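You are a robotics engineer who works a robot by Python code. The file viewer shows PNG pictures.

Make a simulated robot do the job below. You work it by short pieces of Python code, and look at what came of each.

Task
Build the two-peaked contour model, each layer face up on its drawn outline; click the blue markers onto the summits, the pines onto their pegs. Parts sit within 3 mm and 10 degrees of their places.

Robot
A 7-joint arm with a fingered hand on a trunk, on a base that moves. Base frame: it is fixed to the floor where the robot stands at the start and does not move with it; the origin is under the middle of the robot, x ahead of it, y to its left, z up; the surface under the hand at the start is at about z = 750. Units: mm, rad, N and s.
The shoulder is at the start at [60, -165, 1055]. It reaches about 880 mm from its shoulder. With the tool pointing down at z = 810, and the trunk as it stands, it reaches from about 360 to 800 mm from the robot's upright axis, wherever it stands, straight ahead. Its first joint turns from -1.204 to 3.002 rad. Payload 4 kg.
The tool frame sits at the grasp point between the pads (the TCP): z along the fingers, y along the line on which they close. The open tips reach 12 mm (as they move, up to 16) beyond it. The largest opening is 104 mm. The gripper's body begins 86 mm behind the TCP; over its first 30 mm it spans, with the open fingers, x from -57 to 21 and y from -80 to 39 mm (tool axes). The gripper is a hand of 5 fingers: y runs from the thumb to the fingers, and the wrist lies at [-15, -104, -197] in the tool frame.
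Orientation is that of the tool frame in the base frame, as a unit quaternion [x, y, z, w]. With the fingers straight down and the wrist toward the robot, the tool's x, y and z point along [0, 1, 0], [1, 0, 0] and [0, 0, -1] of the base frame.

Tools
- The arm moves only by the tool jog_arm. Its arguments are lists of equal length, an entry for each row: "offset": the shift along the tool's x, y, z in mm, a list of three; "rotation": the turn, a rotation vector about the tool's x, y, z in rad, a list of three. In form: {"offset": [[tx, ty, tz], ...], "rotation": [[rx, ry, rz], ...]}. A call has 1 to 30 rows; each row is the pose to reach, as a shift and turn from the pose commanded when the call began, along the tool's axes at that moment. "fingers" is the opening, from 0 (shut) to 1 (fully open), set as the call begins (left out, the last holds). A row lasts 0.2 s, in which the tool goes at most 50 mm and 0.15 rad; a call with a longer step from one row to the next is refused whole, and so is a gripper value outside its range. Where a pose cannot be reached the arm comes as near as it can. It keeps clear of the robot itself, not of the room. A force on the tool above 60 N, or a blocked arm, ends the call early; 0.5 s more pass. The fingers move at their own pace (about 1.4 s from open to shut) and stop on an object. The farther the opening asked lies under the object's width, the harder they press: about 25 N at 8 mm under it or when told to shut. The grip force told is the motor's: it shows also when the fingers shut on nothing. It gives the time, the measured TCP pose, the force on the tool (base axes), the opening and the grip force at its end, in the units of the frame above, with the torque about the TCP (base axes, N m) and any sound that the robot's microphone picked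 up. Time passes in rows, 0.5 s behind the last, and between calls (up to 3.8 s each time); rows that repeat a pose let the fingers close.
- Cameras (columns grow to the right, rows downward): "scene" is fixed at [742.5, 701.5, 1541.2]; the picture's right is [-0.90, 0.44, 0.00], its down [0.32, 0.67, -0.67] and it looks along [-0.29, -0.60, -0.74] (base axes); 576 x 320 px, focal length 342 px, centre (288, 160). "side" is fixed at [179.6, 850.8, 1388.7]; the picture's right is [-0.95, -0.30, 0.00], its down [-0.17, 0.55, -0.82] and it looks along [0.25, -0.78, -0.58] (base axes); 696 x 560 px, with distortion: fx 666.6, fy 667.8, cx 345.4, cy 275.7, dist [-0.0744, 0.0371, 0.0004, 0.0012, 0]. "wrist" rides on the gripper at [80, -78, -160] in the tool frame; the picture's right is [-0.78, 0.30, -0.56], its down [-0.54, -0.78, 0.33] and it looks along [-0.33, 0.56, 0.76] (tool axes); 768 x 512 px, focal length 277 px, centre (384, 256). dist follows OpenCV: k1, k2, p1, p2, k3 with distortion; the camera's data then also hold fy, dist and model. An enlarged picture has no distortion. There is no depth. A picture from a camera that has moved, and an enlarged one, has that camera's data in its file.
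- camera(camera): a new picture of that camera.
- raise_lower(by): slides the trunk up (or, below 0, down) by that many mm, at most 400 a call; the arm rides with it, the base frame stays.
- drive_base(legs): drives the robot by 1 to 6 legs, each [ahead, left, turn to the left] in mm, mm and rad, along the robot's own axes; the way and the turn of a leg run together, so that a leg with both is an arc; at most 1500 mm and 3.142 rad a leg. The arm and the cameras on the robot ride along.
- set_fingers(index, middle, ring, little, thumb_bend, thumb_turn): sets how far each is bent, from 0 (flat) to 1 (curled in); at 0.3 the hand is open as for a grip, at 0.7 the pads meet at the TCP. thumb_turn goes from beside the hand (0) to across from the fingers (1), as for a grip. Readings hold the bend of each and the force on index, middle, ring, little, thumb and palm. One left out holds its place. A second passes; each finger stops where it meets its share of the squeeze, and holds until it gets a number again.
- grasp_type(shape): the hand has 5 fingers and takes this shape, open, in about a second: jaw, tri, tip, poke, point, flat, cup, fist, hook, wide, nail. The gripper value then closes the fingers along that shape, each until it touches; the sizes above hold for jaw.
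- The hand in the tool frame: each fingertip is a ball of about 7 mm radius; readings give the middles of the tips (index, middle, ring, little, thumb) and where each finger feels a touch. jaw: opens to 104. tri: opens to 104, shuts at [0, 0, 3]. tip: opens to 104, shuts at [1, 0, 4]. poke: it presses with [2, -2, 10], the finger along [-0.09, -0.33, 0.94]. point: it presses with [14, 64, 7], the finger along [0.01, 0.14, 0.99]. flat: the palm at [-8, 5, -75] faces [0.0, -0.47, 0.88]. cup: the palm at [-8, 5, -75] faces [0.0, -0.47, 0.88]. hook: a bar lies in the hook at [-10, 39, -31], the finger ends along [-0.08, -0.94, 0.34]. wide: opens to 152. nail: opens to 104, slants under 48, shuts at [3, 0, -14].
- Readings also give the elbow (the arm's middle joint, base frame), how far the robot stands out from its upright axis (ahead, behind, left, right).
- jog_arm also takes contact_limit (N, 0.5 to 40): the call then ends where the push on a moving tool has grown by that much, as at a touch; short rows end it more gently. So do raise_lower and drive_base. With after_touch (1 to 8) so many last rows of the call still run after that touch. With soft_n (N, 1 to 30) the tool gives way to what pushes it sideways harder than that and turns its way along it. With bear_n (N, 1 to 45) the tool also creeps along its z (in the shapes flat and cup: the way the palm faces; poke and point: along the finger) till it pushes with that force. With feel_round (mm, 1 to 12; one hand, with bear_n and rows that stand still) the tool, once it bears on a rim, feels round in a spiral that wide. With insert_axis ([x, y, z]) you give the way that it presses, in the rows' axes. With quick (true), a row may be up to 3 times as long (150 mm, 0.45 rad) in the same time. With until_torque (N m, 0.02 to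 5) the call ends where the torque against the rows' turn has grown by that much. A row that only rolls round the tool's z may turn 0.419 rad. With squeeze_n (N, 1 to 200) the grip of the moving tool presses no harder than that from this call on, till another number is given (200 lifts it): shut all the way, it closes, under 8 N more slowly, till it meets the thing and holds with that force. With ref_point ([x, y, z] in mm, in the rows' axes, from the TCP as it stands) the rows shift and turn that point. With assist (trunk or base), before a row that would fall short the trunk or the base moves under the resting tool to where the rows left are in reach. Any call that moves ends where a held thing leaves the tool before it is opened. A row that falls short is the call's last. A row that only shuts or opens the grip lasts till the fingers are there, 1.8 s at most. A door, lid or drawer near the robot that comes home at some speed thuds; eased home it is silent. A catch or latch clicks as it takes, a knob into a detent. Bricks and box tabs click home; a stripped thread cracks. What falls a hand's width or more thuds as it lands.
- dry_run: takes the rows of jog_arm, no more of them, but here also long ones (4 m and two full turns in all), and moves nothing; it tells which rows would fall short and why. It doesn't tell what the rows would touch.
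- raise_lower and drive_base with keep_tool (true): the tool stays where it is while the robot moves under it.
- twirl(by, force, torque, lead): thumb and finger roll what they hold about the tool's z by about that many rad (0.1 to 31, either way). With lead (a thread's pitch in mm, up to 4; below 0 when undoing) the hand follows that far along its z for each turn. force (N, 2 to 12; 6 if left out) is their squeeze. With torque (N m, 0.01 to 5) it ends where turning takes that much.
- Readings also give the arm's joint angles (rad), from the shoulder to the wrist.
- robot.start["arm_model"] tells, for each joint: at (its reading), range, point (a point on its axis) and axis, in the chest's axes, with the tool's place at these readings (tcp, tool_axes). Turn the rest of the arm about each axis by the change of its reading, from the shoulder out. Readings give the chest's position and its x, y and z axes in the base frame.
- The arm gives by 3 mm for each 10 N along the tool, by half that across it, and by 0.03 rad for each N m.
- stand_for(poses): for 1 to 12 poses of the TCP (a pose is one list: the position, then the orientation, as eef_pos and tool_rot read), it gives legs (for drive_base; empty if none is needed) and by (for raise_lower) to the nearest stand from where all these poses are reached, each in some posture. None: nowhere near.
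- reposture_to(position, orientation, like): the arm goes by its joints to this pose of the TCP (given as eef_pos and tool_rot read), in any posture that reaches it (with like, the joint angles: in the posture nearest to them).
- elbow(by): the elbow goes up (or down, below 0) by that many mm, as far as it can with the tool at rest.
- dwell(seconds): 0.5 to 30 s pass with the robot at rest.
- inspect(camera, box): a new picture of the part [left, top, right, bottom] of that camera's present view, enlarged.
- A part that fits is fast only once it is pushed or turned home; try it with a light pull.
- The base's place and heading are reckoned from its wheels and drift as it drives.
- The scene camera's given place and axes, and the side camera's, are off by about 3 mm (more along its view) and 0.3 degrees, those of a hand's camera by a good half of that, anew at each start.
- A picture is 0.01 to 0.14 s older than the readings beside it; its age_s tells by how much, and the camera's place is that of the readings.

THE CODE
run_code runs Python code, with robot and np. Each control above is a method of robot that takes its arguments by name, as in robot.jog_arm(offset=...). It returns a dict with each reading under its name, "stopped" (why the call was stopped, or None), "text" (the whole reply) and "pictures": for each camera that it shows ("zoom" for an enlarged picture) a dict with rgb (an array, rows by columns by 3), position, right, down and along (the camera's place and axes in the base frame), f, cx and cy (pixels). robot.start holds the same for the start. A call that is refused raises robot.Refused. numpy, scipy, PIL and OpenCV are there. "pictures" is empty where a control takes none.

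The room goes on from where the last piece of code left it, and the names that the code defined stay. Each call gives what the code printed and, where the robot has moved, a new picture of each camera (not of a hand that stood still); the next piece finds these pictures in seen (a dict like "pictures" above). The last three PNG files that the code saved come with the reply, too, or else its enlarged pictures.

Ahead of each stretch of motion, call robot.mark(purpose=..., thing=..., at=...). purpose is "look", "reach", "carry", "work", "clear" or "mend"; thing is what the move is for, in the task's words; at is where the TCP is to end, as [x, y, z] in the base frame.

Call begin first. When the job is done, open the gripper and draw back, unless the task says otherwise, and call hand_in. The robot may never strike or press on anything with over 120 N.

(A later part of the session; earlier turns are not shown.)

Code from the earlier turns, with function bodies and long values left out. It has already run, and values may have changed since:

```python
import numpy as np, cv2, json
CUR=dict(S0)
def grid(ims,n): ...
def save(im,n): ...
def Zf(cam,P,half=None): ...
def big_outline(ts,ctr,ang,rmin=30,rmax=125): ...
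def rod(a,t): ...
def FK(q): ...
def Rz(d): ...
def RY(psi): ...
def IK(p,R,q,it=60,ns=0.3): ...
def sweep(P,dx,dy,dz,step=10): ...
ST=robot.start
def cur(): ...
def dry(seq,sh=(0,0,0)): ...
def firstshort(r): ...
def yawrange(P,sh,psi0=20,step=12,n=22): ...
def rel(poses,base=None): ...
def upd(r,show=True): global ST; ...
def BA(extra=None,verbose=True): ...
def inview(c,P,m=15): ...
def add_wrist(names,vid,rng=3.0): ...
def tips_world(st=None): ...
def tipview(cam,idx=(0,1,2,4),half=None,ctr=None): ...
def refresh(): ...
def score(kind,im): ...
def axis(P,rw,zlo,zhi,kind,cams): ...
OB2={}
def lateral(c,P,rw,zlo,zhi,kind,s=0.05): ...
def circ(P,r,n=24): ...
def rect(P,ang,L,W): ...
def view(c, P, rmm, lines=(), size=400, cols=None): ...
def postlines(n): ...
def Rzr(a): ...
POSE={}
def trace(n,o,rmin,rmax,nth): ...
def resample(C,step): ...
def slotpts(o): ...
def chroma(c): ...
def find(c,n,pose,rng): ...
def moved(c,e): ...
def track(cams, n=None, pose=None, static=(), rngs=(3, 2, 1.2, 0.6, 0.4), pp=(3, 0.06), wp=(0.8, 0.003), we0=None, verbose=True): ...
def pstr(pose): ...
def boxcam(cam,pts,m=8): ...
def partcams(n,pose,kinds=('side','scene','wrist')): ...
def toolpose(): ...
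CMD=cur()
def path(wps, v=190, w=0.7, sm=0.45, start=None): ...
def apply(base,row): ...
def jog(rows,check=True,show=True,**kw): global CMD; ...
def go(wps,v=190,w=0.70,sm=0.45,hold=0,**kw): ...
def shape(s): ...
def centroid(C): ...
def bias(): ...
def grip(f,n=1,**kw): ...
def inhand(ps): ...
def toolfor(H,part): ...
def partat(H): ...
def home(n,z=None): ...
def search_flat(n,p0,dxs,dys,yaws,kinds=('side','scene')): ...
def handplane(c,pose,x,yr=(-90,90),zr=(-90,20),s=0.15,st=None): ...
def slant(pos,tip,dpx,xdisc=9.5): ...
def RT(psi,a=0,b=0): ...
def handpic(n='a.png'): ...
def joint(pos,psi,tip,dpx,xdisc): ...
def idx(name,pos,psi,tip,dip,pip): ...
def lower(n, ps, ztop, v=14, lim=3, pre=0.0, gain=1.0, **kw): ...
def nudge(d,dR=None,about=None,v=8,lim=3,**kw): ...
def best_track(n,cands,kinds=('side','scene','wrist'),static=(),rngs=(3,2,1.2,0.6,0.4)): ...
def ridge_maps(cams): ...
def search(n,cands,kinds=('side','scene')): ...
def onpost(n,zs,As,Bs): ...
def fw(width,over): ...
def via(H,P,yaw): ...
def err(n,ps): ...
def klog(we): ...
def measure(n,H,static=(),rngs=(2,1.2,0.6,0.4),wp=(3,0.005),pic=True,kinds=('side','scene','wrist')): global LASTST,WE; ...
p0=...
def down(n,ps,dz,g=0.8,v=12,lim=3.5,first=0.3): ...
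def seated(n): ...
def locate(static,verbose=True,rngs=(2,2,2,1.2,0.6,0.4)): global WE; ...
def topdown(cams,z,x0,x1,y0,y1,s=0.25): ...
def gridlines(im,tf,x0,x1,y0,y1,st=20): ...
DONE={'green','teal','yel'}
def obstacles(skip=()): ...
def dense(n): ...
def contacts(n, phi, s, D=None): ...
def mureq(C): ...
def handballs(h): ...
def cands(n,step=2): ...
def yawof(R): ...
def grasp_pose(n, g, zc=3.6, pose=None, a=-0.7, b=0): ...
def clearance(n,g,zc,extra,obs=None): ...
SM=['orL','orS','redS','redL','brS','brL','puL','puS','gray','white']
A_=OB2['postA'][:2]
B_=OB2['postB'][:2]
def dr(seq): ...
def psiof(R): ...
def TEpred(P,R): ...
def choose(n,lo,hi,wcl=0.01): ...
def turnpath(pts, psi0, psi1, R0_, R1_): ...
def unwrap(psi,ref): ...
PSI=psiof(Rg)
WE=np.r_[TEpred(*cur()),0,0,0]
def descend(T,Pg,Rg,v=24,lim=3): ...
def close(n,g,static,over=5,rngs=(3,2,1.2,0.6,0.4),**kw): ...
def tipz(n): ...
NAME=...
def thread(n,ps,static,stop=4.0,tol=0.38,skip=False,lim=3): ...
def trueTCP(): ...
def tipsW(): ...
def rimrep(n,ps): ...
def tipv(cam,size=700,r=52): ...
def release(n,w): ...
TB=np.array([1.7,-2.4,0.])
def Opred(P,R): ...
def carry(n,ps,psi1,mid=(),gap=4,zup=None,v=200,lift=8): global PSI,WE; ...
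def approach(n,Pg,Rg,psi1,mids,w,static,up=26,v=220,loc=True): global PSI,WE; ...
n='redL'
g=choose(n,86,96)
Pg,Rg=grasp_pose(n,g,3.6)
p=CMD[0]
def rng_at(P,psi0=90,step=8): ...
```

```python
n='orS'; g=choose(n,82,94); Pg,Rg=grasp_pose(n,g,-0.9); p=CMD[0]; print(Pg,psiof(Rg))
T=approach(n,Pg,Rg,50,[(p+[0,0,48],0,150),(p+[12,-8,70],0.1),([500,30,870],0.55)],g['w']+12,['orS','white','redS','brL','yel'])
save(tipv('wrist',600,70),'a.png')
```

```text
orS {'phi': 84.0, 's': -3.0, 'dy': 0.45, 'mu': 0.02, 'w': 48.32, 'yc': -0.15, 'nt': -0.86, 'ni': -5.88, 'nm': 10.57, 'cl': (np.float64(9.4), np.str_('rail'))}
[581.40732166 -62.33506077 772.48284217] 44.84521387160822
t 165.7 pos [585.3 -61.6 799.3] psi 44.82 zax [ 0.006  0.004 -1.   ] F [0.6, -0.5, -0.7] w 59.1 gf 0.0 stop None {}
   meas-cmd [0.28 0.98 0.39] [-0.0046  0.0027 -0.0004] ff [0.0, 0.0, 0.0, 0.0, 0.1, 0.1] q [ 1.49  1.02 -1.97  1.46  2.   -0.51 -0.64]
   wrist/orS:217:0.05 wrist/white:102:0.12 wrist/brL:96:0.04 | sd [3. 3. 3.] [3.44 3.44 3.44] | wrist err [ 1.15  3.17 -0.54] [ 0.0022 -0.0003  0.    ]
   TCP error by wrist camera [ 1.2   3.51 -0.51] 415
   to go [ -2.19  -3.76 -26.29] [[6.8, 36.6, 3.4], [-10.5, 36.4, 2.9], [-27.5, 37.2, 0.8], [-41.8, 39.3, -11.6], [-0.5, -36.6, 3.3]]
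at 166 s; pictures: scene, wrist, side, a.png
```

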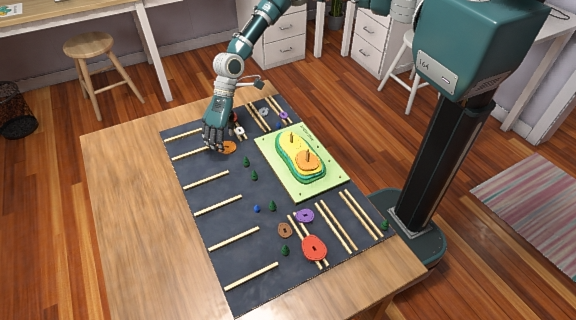

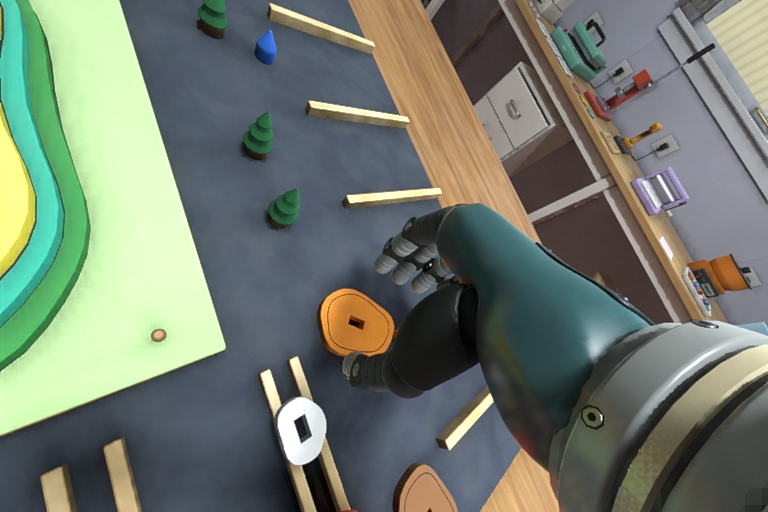

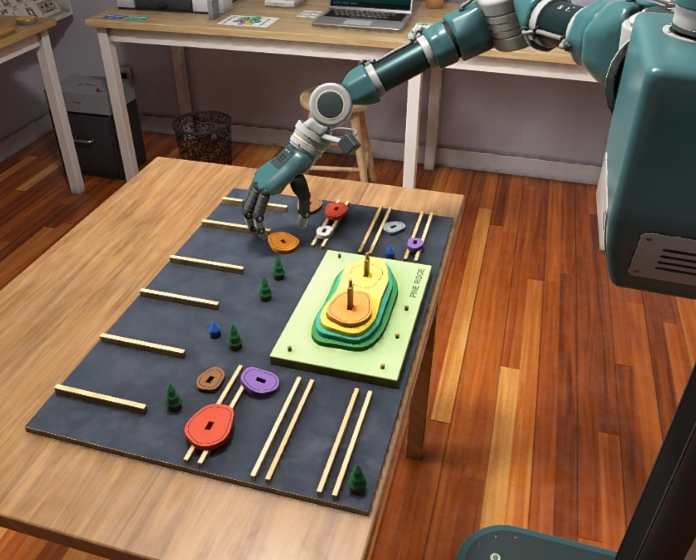

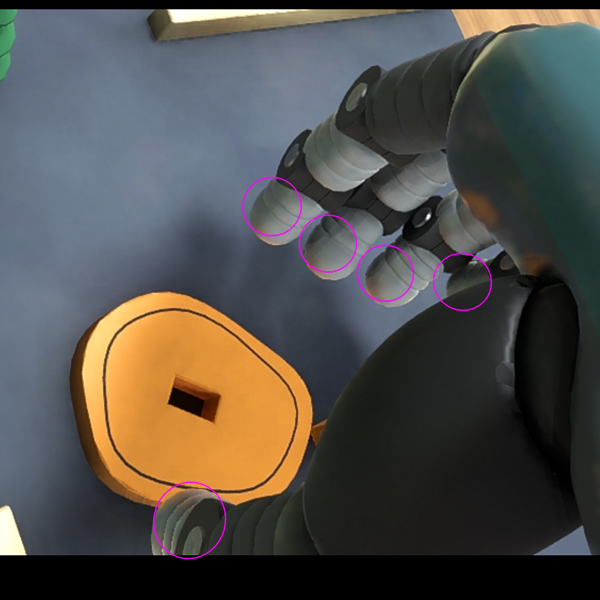

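```python
def descend_touch(T,Pg,Rg,below=2.5,lim=2.0):
    d=Pg-T; p=CMD[0]
    r=go([(p+d*[1,1,0.45],Rg,24),(p+d+[0,0,3],Rg,24),(p+d-[0,0,below],Rg,5)],sm=0.3,contact_limit=lim); print('   ',r.get('touch'),r['finger forces']); return r
r=descend_touch(T,Pg,Rg)
locate(['orS','white','brL','yel']); T=trueTCP(); print('left',Pg-T); rimrep(n,POSE[n])
save(np.hstack([tipv('side',600,55),tipv('scene',600,55),tipv('wrist',600,55)]),'a.png')
```

```text
t 168.8 pos [582.5 -65.9 772. ] psi 44.82 zax [ 0.006  0.004 -1.   ] F [0.6, 1.0, 1.3] w 59.3 gf 0.1 stop stopped in row 13: the force on the tool changed by as much as was asked; the commanded pose now lies on the row's line, as far along as the tool got {}
   meas-cmd [0. 0. 0.] [0. 0. 0.] ff [0.0, 0.0, 0.1, 0.0, 0.5, 0.0] q [ 1.42  1.   -1.96  1.41  2.04 -0.47 -0.72]
    [None, None, None, None, [4.5, -41.9, 11.7]] [0.0, 0.0, 0.1, 0.0, 0.5, 0.0]
   wrist/orS:191:0.04 wrist/white:103:0.12 | sd [3. 3. 3.] [3.44 3.44 3.44] | wrist err [0.75 1.71 0.34] [ 0.0049 -0.0003  0.002 ]
   TCP error by wrist camera [0.8  2.7  0.37] 294
left [1.00984452 1.34894895 0.13025012]
   tips in part frame [[-5.9, 35.6, 1.3], [11.3, 33.6, 1.8], [28.3, 32.6, 4.0], [42.7, 33.1, 16.4], [-6.4, -39.4, 0.8]] gap [ 4.5  4.6  7.6 14.7  7.6]
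at 169 s; pictures: scene, wrist, side, a.png
```

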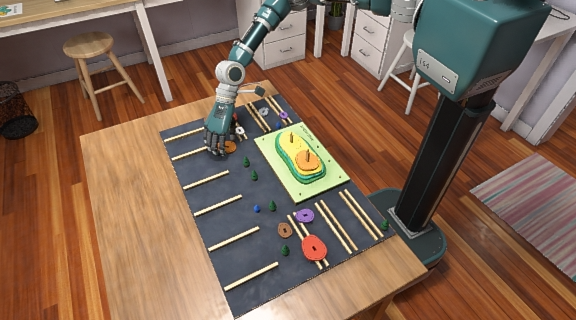

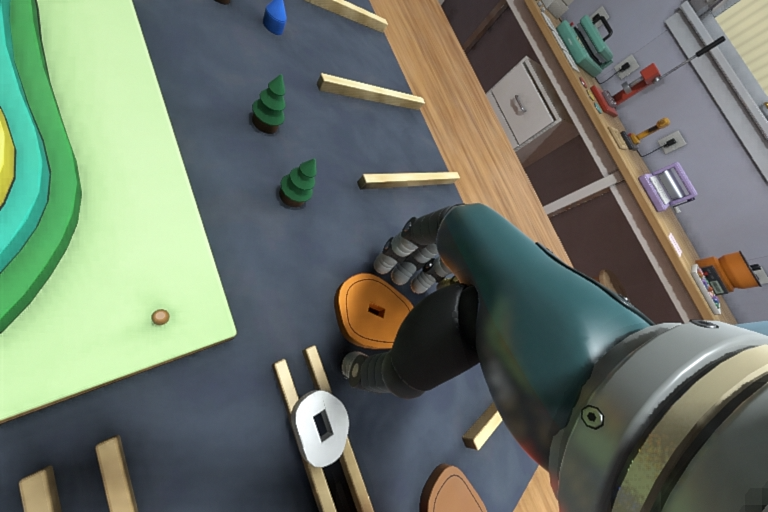

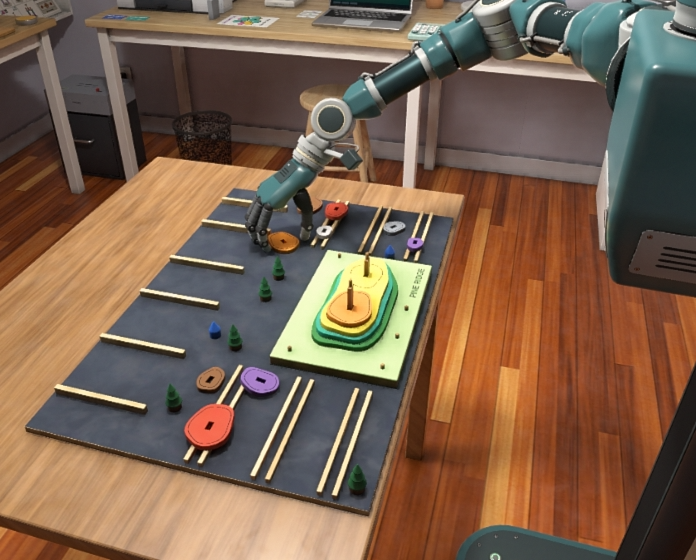

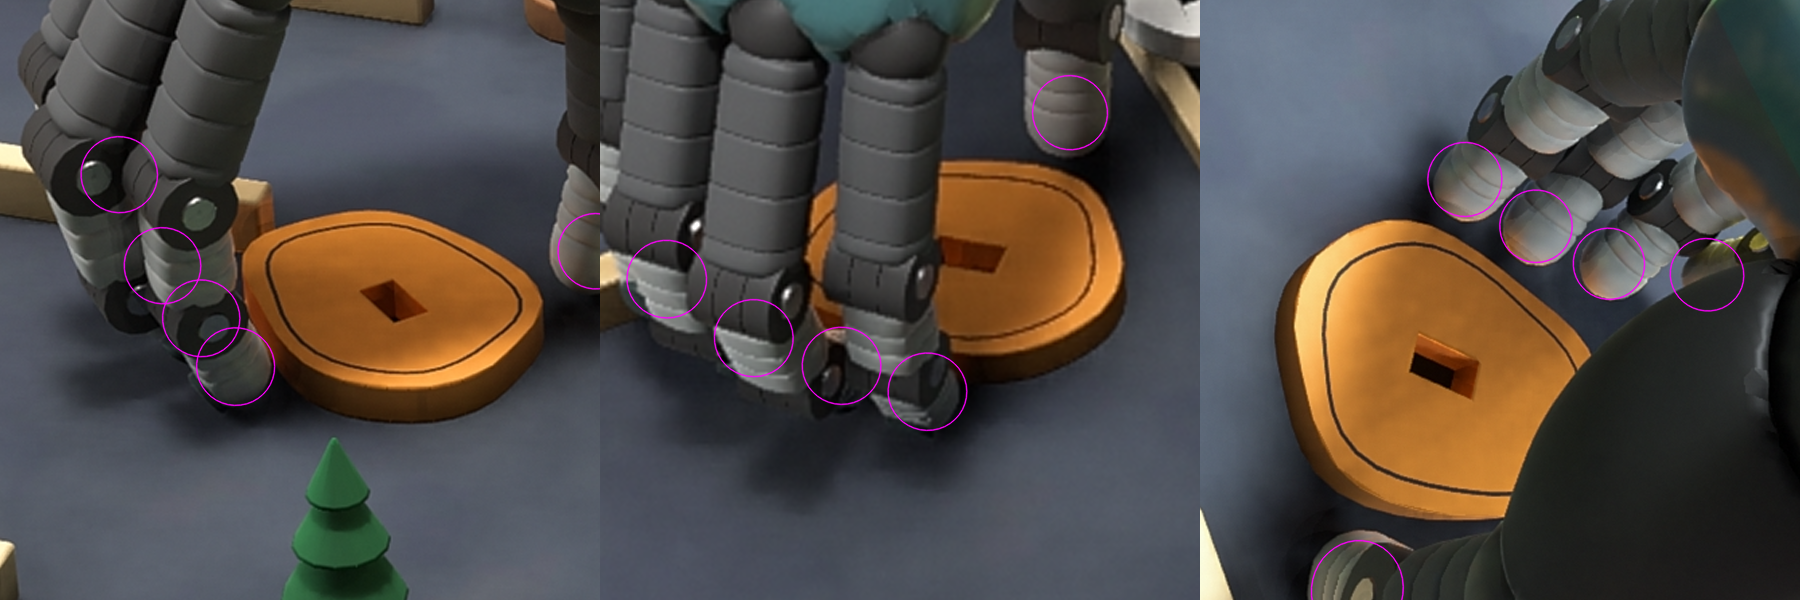

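```python
r=jog(np.array([[0,0.8,0.5,0,0,0],[0,1.0,0.7,0,0,0],[0,1.0,0.7,0,0,0],[0,1.0,0.7,0,0,0]]),fingers=fw(g['w'],7)); print(r['fingertips'],r['touch'])
ps=measure(n,inhand(POSE[n]),static=['white','brL','yel'],rngs=(3,2,1.2,0.6,0.4)); rimrep(n,ps)
```

```text
t 171.0 pos [586.1 -64.5 775.5] psi 44.82 zax [ 0.0078  0.0032 -1.    ] F [1.0, 1.8, 7.3] w 39.1 gf 1.4 stop None {}
   meas-cmd [2.89 0.69 4.19] [-0.0008 -0.0018 -0.    ] ff [1.1, 0.5, 0.0, 0.0, 7.7, 0.1] q [ 1.42  0.99 -1.96  1.4   2.04 -0.48 -0.71]
[[6.5, 25.8, 3.4], [-10.9, 26.2, 4.0], [-26.4, 21.1, -0.7], [-42.7, 23.1, -12.5], [-1.0, -24.9, 2.0]] [[6.3, 20.4, 3.9], [-9.9, 19.4, 5.5], None, None, [0.3, -25.2, 8.7]]
   side/orS:80:0.02 scene/orS:47:0.04 wrist/orS:128:0.05 wrist/white:104:0.13 | sd [0.03 0.06 0.04] [0.05 0.06 0.16] | wrist err [-0.02  2.15  0.26] [ 0.0021 -0.0022 -0.0007]
orS p [582.85 -64.83 769.95] yaw -40.91 normal [-0.0558 -0.0759] | off [179.09 -97.51] rot deg [   5.92    3.44 -132.85] | vs predicted [-0.81 -0.51  2.06]
   tips in part frame [[-5.5, 28.5, 0.1], [11.9, 27.6, -0.2], [26.9, 21.8, 5.2], [43.1, 23.6, 17.0], [-1.8, -22.3, 5.9]] gap [-2.6 -1.1 -3.   8.2 -9.4]
at 171 s; pictures: scene, wrist, side, a.png
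```

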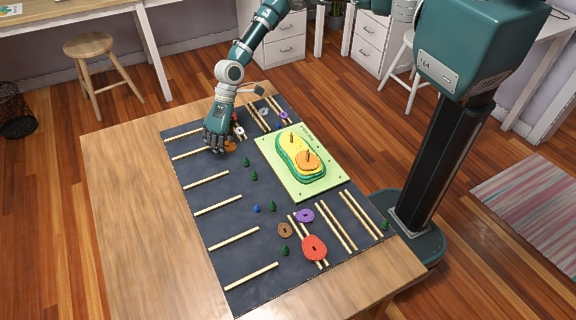

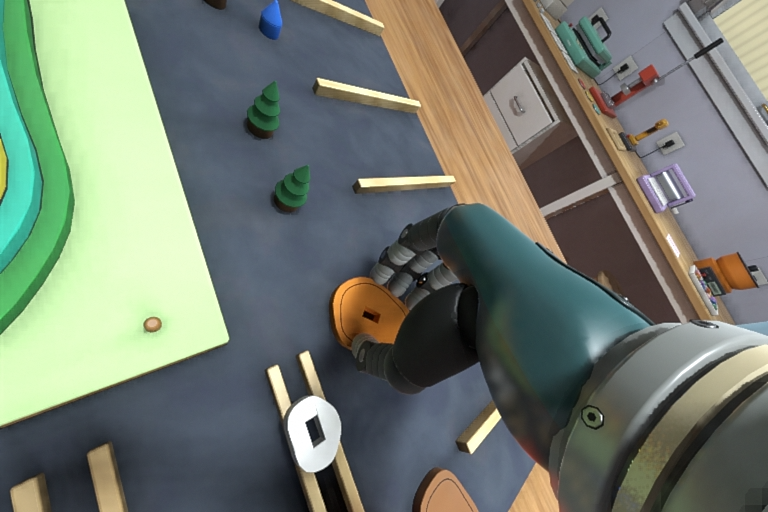

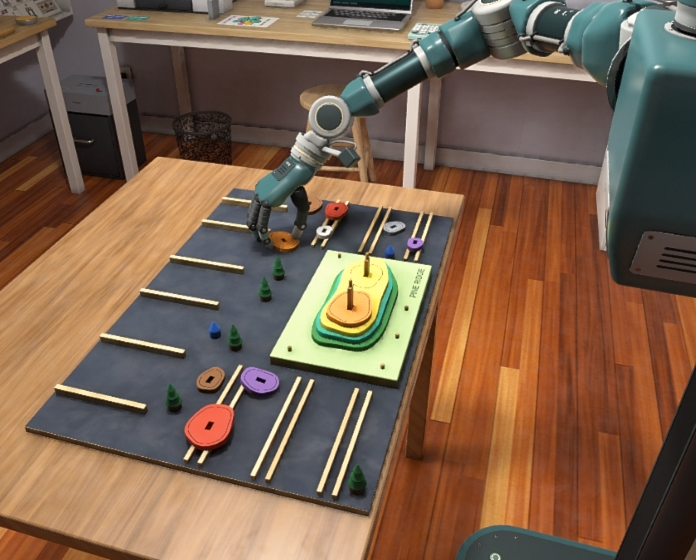

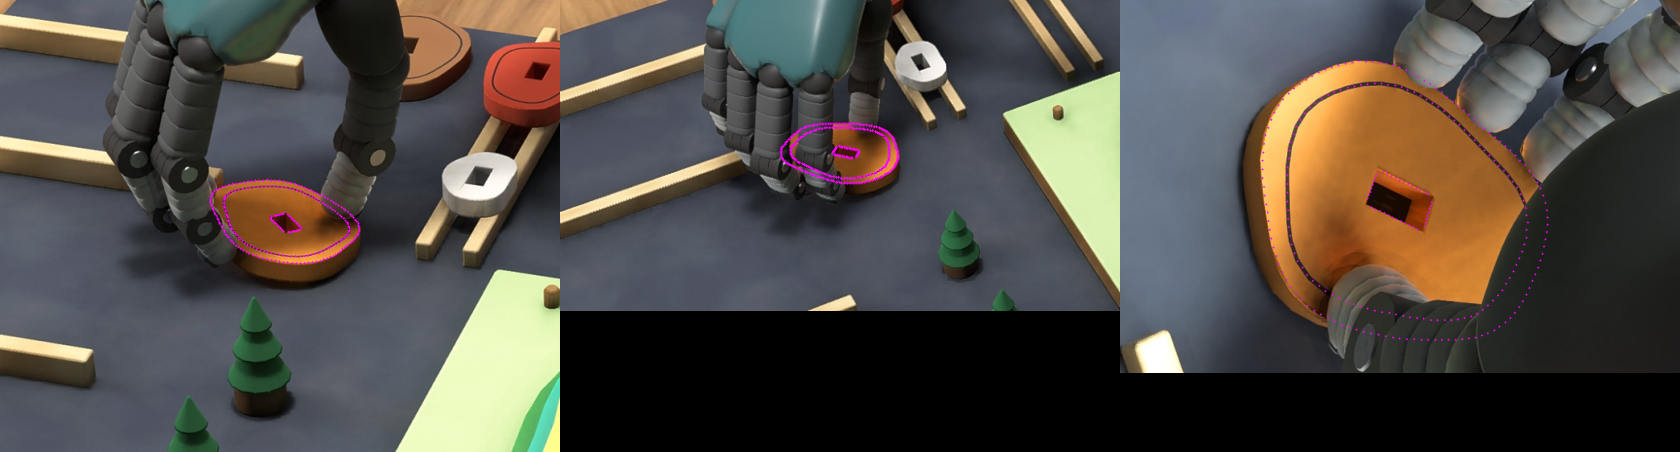

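```python
print(ST['text'])
TW=tipsW()
ims=[view(Zf('side',TW[0]),TW[0],22,size=500),view(Zf('side',TW[4]),TW[4],22,size=500),view(Zf('scene',TW[0]),TW[0],22,size=500),view(moved(Zf('wrist',TW[4]),WE),TW[4],18,size=500),view(moved(Zf('wrist',TW[0]),WE),TW[0],18,size=500)]
ims=[np.clip(255*(im/255.)**0.6,0,255).astype(np.uint8) for im in ims]
save(grid(ims,3),'a.png')
```

```text
time_s: 171.0
eef_pos: [586.1, -64.5, 775.5]
tool_rot: [0.384, 0.923, 0.003, 0.003]
force: [1.0, 1.8, 7.3]
mean force: [0.76, 0.29, 7.11]
torque: [-0.13, 0.12, -0.03]
width: 39.1
gripper_force: 1.4
shape: wide
bend: [0.55, 0.56, 0.6, 0.6, 0.53, 1.0]
finger forces: [1.1, 0.5, 0.0, 0.0, 7.7, 0.1]
fingertips: [[6.5, 25.8, 3.4], [-10.9, 26.2, 4.0], [-26.4, 21.1, -0.7], [-42.7, 23.1, -12.5], [-1.0, -24.9, 2.0]]
touch: [[6.3, 20.4, 3.9], [-9.9, 19.4, 5.5], -, -, [0.3, -25.2, 8.7]]
joint angles: [1.424, 0.99, -1.96, 1.401, 2.04, -0.475, -0.71]
elbow: [256.7, -243.1, 1129.5]
joints allow a turn about the tool's z of: [0.0, -1.571]
trunk travel left (down, up): [-664.0, 246.0]
robot x, y, heading: [-1.5, 200.7, -0.004]
stands out: [655.0, 240.0, 240.0, 513.0]
chest position: [1.6, 192.2, 1168.7]
chest axes: [[1.0, -0.001, -0.0019], [0.001, 1.0, 0.0028], [0.0019, -0.0028, 1.0]]
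at 171 s; pictures: a.png
```

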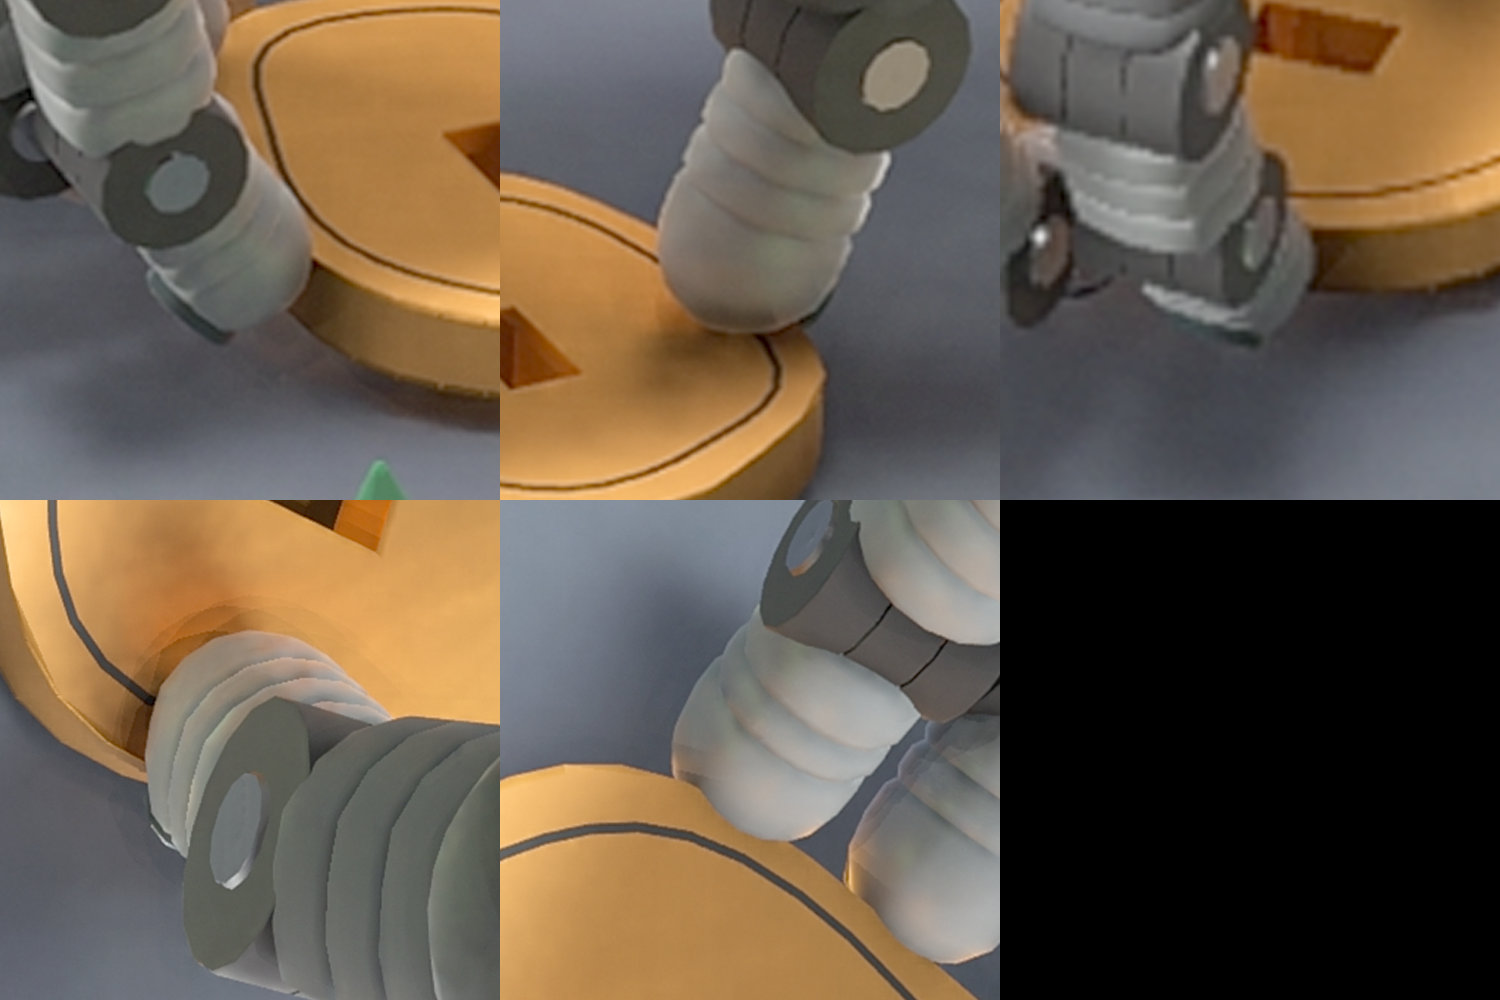

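```python
robot.mark(purpose='mend',thing='small orange layer',at=(CMD[0]+[0,0,4]).tolist())
r=jog(np.array([[0,0,-3,0,0,0],[0,0,-4.5,0,0,0],[0,0,-4.5,0,0,0]]),fingers=fw(g['w']+10,0)); print(r['fingertips'],r['touch'])
p0=(np.r_[ps[0][:2],767.9],Rz(yawof(ps[1])))
ps=measure(n,inhand(p0),static=['white','brL','yel'],rngs=(3,3,2,1.2,0.6,0.4)); rimrep(n,ps); POSE[n]=(np.r_[ps[0][:2],767.89],Rz(yawof(ps[1])))
```

```text
t 172.0 pos [582.7 -65.7 775.4] psi 44.82 zax [ 0.006  0.004 -1.   ] F [0.0, -0.2, -0.8] w 57.5 gf 0.1 stop None {}
   meas-cmd [-0.49 -0.49 -0.41] [0. 0. 0.] ff [0.0, 0.0, 0.0, 0.0, 0.0, 0.1] q [ 1.43  1.   -1.96  1.42  2.03 -0.47 -0.7 ]
Traceback (most recent call last):
  File "code100", line 2, in <module>
    r=jog(np.array([[0,0,-3,0,0,0],[0,0,-4.5,0,0,0],[0,0,-4.5,0,0,0]]),fingers=fw(g['w']+10,0)); print(r['fingertips'],r['touch'])
                                                                                                                       ~^^^^^^^^^
KeyError: 'touch'
at 172 s; pictures: scene, wrist, side
```

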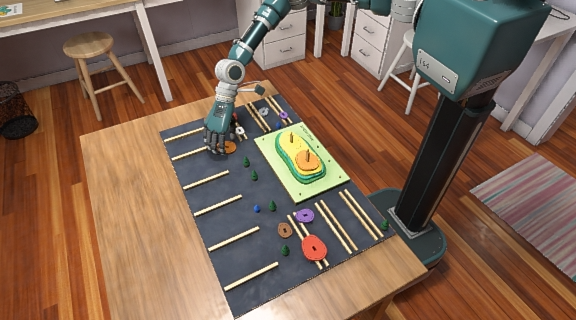

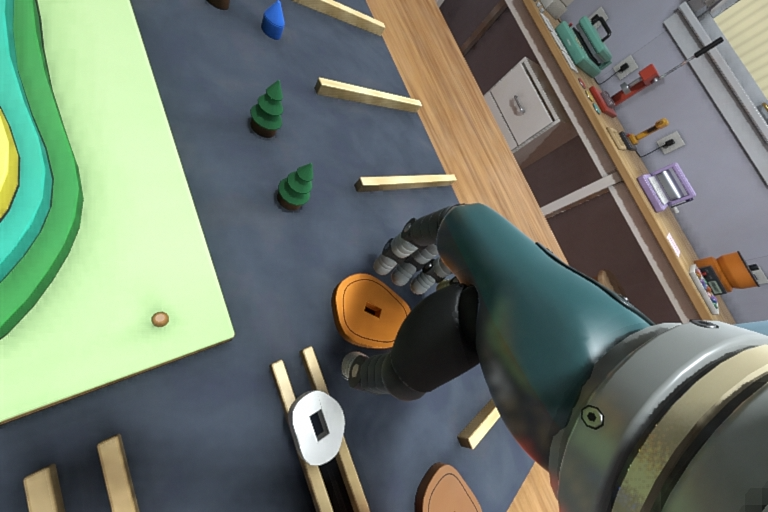

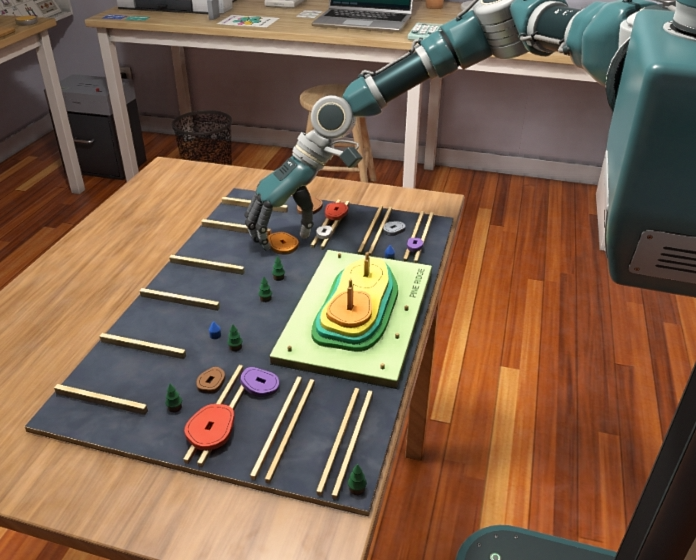

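```python
p0=(np.r_[ps[0][:2],767.9],Rz(yawof(ps[1])))
ps=measure(n,inhand(p0),static=['white','brL','yel'],rngs=(3,3,2,1.2,0.6,0.4)); rimrep(n,ps); POSE[n]=(np.r_[ps[0][:2],767.89],Rz(yawof(ps[1])))
Pg,Rg=grasp_pose(n,g,-0.9); print(Pg-trueTCP(),psiof(Rg),ST['fingertips'])
```

```text
side/orS:104:0.02 scene/orS:69:0.04 wrist/orS:203:0.04 wrist/white:103:0.11 | sd [0.02 0.04 0.03] [0.04 0.04 0.09] | wrist err [ 1.13  1.05 -0.99] [ 0.0022 -0.0031  0.0005]
orS p [584.13 -63.35 767.74] yaw -41.33 normal [-0.0011  0.0002] | off [179.93 -96.63] rot deg [ 7.0000e-02 -5.0000e-02 -1.3337e+02] | vs predicted [ 1.28  1.49 -0.16]
   tips in part frame [[-5.1, 32.3, 3.1], [12.3, 32.8, 3.5], [29.9, 31.3, 6.9], [45.1, 32.0, 19.1], [-4.1, -41.1, 3.6]] gap [ 1.2  4.1  6.9 15.4  9.3]
[ 0.52708788  3.46176271 -2.25007652] 42.67247376894558 [[6.3, 34.8, 4.1], [-11.0, 36.4, 3.7], [-28.6, 36.1, 0.3], [-43.8, 37.9, -11.8], [0.4, -38.4, 3.1]]
at 172 s; pictures: a.png
```

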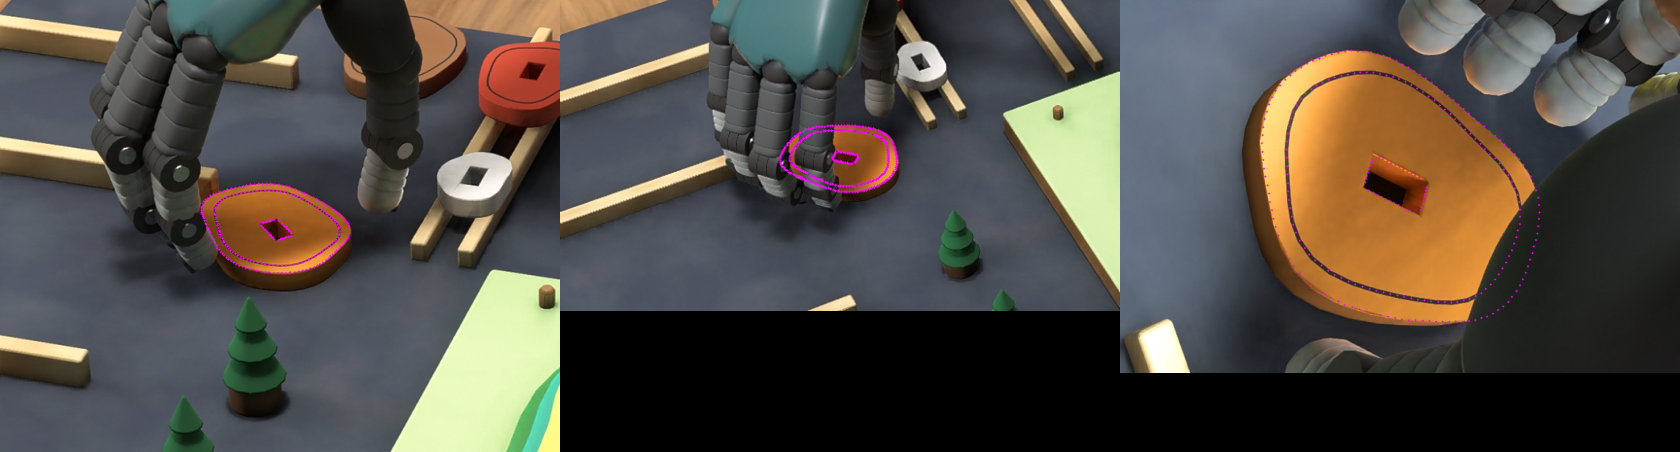

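```python
Pg,Rg=grasp_pose(n,g,-0.9,a=0.1); Pg[2]=772.4; Pg=Pg-1.0*Rg[:,1]; d=Pg-trueTCP(); p=CMD[0]
r=go([(p+d*[1,1,0.2],Rg,12),(p+d-[0,0,2.5],Rg,8)],sm=0.3,hold=2); PSI=psiof(Rg)
print(r.get('touch'),r['fingertips'],r.get('mean force'))
locate(['orS','white','brL','yel']); T=trueTCP(); print('left',Pg-T); rimrep(n,POSE[n])
save(np.hstack([tipv('side',600,55),tipv('wrist',600,55)]),'a.png')
```

```text
t 173.6 pos [583.6 -62.  771.7] psi 42.82 zax [ 1.8e-03 -8.0e-04 -1.0e+00] F [0.1, 0.0, 0.2] w 57.7 gf 0.0 stop None {}
   meas-cmd [0.58 0.39 0.73] [ 0.0004 -0.0031  0.0026] ff [0.8, 0.0, 0.0, 0.1, 0.1, 0.0] q [ 1.44  0.99 -1.99  1.42  2.   -0.44 -0.63]
[[9.8, 37.8, 12.9], None, None, None, None] [[6.4, 36.0, 3.9], [-11.0, 36.4, 3.7], [-28.6, 36.1, 0.3], [-43.8, 37.9, -11.8], [-0.3, -37.3, 2.8]] [0.03, -0.07, 0.76]
   wrist/orS:193:0.04 wrist/white:102:0.11 | sd [3. 3. 3.] [3.44 3.44 3.44] | wrist err [ 0.93  1.5  -1.29] [ 0.0032 -0.0045 -0.0011]
   TCP error by wrist camera [ 1.64  1.89 -0.8 ] 295
left [-1.07174045 -1.42214776  1.5065854 ]
   tips in part frame [[-5.9, 37.4, -0.9], [11.4, 36.0, -0.6], [28.9, 33.9, 2.8], [44.2, 34.2, 14.9], [-6.7, -36.2, 0.2]] gap [ 6.3  7.1  9.1 16.4  4.5]
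at 174 s; pictures: scene, wrist, side, a.png
```

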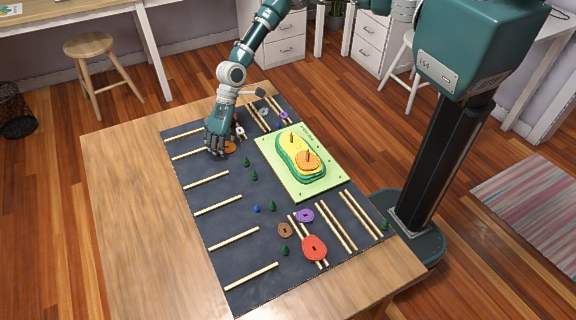

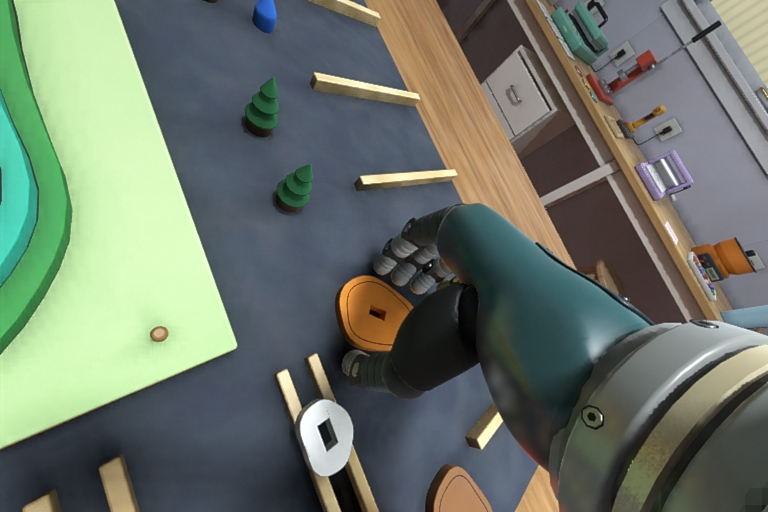

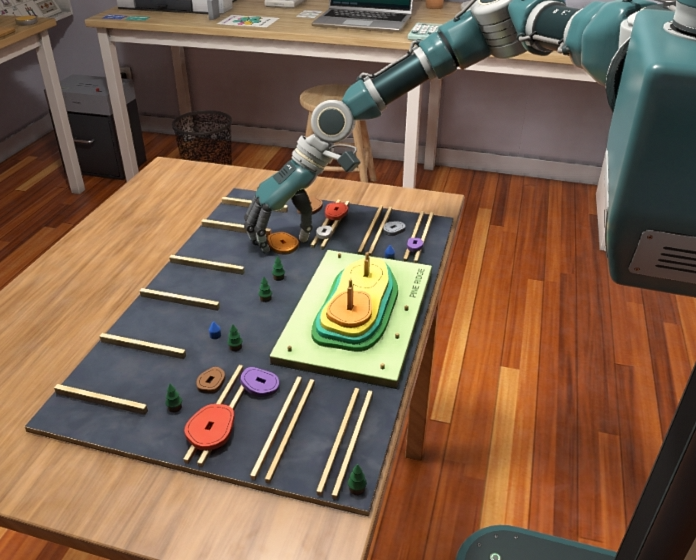

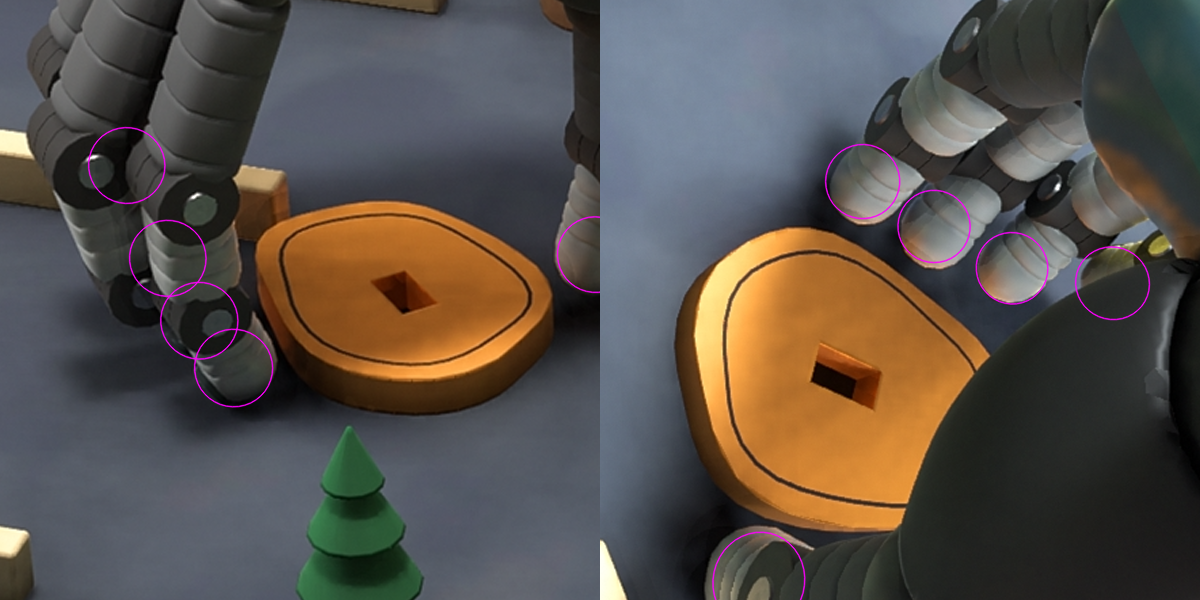

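```python
r=jog(np.array([[0,-0.8,1.0,-0.002,0,0],[0,-1.5,1.8,-0.004,0,0],[0,-1.5,1.8,-0.004,0,0],[0,-1.5,1.8,-0.004,0,0],[0,-1.5,1.8,-0.004,0,0]]),fingers=fw(g['w'],4.0),squeeze_n=5); print(r['fingertips'],r.get('touch'),r.get('mean force'),r['bend'])
ps=measure(n,inhand(POSE[n]),static=['white','brL','green'],rngs=(3,2,1.2,0.6,0.4)); rimrep(n,ps)
```

```text
t 175.1 pos [583.  -63.2 769.8] psi 42.71 zax [-0.0016 -0.0037 -1.    ] F [-1.9, -0.4, 5.4] w 45.7 gf 5.5 stop None {}
   meas-cmd [1.09 0.21 0.63] [-0.0052  0.0033  0.0007] ff [2.9, 1.4, 0.6, 0.0, 6.4, 0.0] q [ 1.44  0.99 -1.99  1.42  1.99 -0.44 -0.62]
[[5.6, 28.7, 3.3], [-11.2, 28.1, 3.6], [-28.1, 24.7, 1.3], [-42.8, 26.6, -12.2], [-0.1, -32.0, 3.3]] [[8.0, 28.3, 7.1], [-10.4, 22.6, 4.1], [-26.0, 18.8, 3.5], None, [2.3, -31.2, 8.1]] [-0.7, -0.3, 5.64] [0.53, 0.54, 0.57, 0.57, 0.52, 1.0]
   side/orS:91:0.02 scene/orS:53:0.06 wrist/orS:140:0.04 wrist/white:103:0.11 | sd [0.02 0.05 0.04] [0.04 0.05 0.13] | wrist err [-0.88  0.44  0.18] [ 0.0052 -0.0006  0.0022]
orS p [582.73 -64.15 767.9 ] yaw -43.15 normal [-0.0013 -0.0021] | off [178.54 -97.41] rot deg [ 1.5000e-01  1.1000e-01 -1.3519e+02] | vs predicted [-1.4  -0.8   0.01]
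   tips in part frame [[-7.4, 28.2, -1.4], [9.3, 26.4, -1.6], [25.9, 21.8, 0.7], [40.7, 22.7, 14.3], [-6.1, -32.7, -1.0]] gap [-2.9 -2.8 -3.4  5.7  1. ]
at 175 s; pictures: scene, wrist, side, a.png
```

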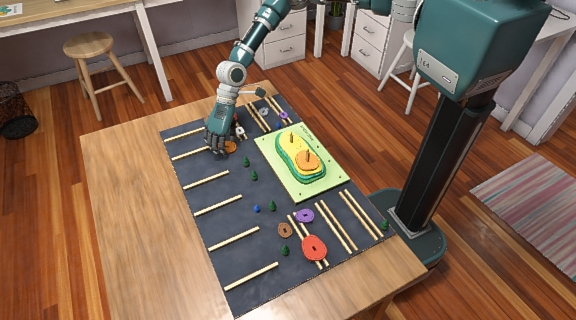

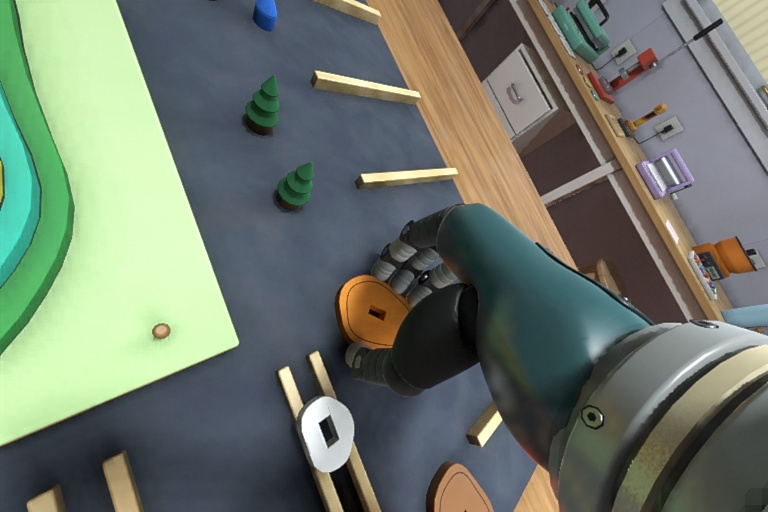

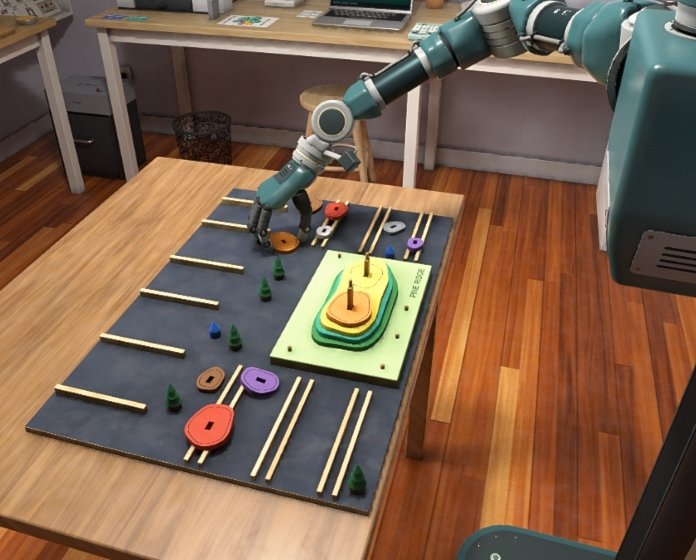

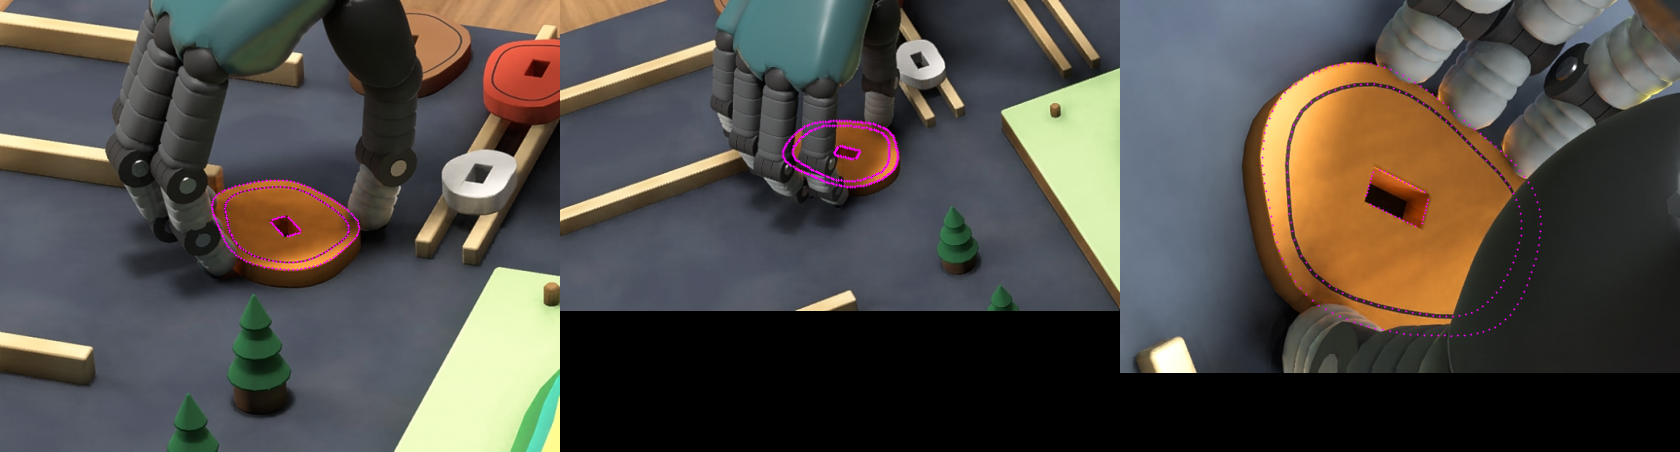

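```python
H=inhand(ps)
robot.mark(purpose='carry',thing=NAME[n],at=np.r_[B_,812].tolist())
r=go([(CMD[0]+[0,0,4],CMD[1],12),(CMD[0]+[0,0,22],CMD[1],40)],sm=0.3); print(r['fingertips'],r.get('touch'))
ps=measure(n,H,static=['white','brL','green'],rngs=(3,3,2,1.2,0.6,0.4)); rimrep(n,ps)
```

```text
t 176.7 pos [582.  -63.6 783.4] psi 42.87 zax [-0.001   0.0026 -1.    ] F [0.0, 0.2, 0.8] w 43.3 gf 0.1 stop stopped in row 6: the held thing left the tool; the commanded pose is now the measured one {}
   meas-cmd [0. 0. 0.] [0. 0. 0.] ff [0.0, 0.0, 0.0, 0.0, 0.0, 0.0] q [ 1.46  1.01 -1.99  1.45  1.96 -0.46 -0.59]
[[5.7, 27.0, 4.2], [-10.3, 28.8, 3.2], [-28.3, 28.6, 0.5], [-41.6, 30.8, -12.9], [0.0, -29.4, 3.0]] None
   side/orS:4:0.03 scene/orS:1:0.07 wrist/orS:14:0.05 wrist/white:101:0.12 wrist/brL:117:0.03 | sd [0.13 0.14 0.12] [0.24 0.34 0.97] | wrist err [-0.4   1.56  0.25] [ 0.0015 -0.0002 -0.001 ]
orS p [578.9  -60.5  786.14] yaw -40.70 normal [ 0.1227 -0.2845] | off [173.72 -91.5 ] rot deg [-1.0000e-01  2.2880e+01 -1.3251e+02] | vs predicted [-3.92  3.84  4.01]
   tips in part frame [[0.1, 24.4, -10.3], [15.3, 25.2, -4.9], [31.7, 24.0, 2.9], [40.9, 26.9, 19.3], [-0.8, -31.6, -1.7]] gap [-6.4 -2.7  1.1  8.8 -0. ]
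at 177 s; pictures: scene, wrist, side, a.png
```

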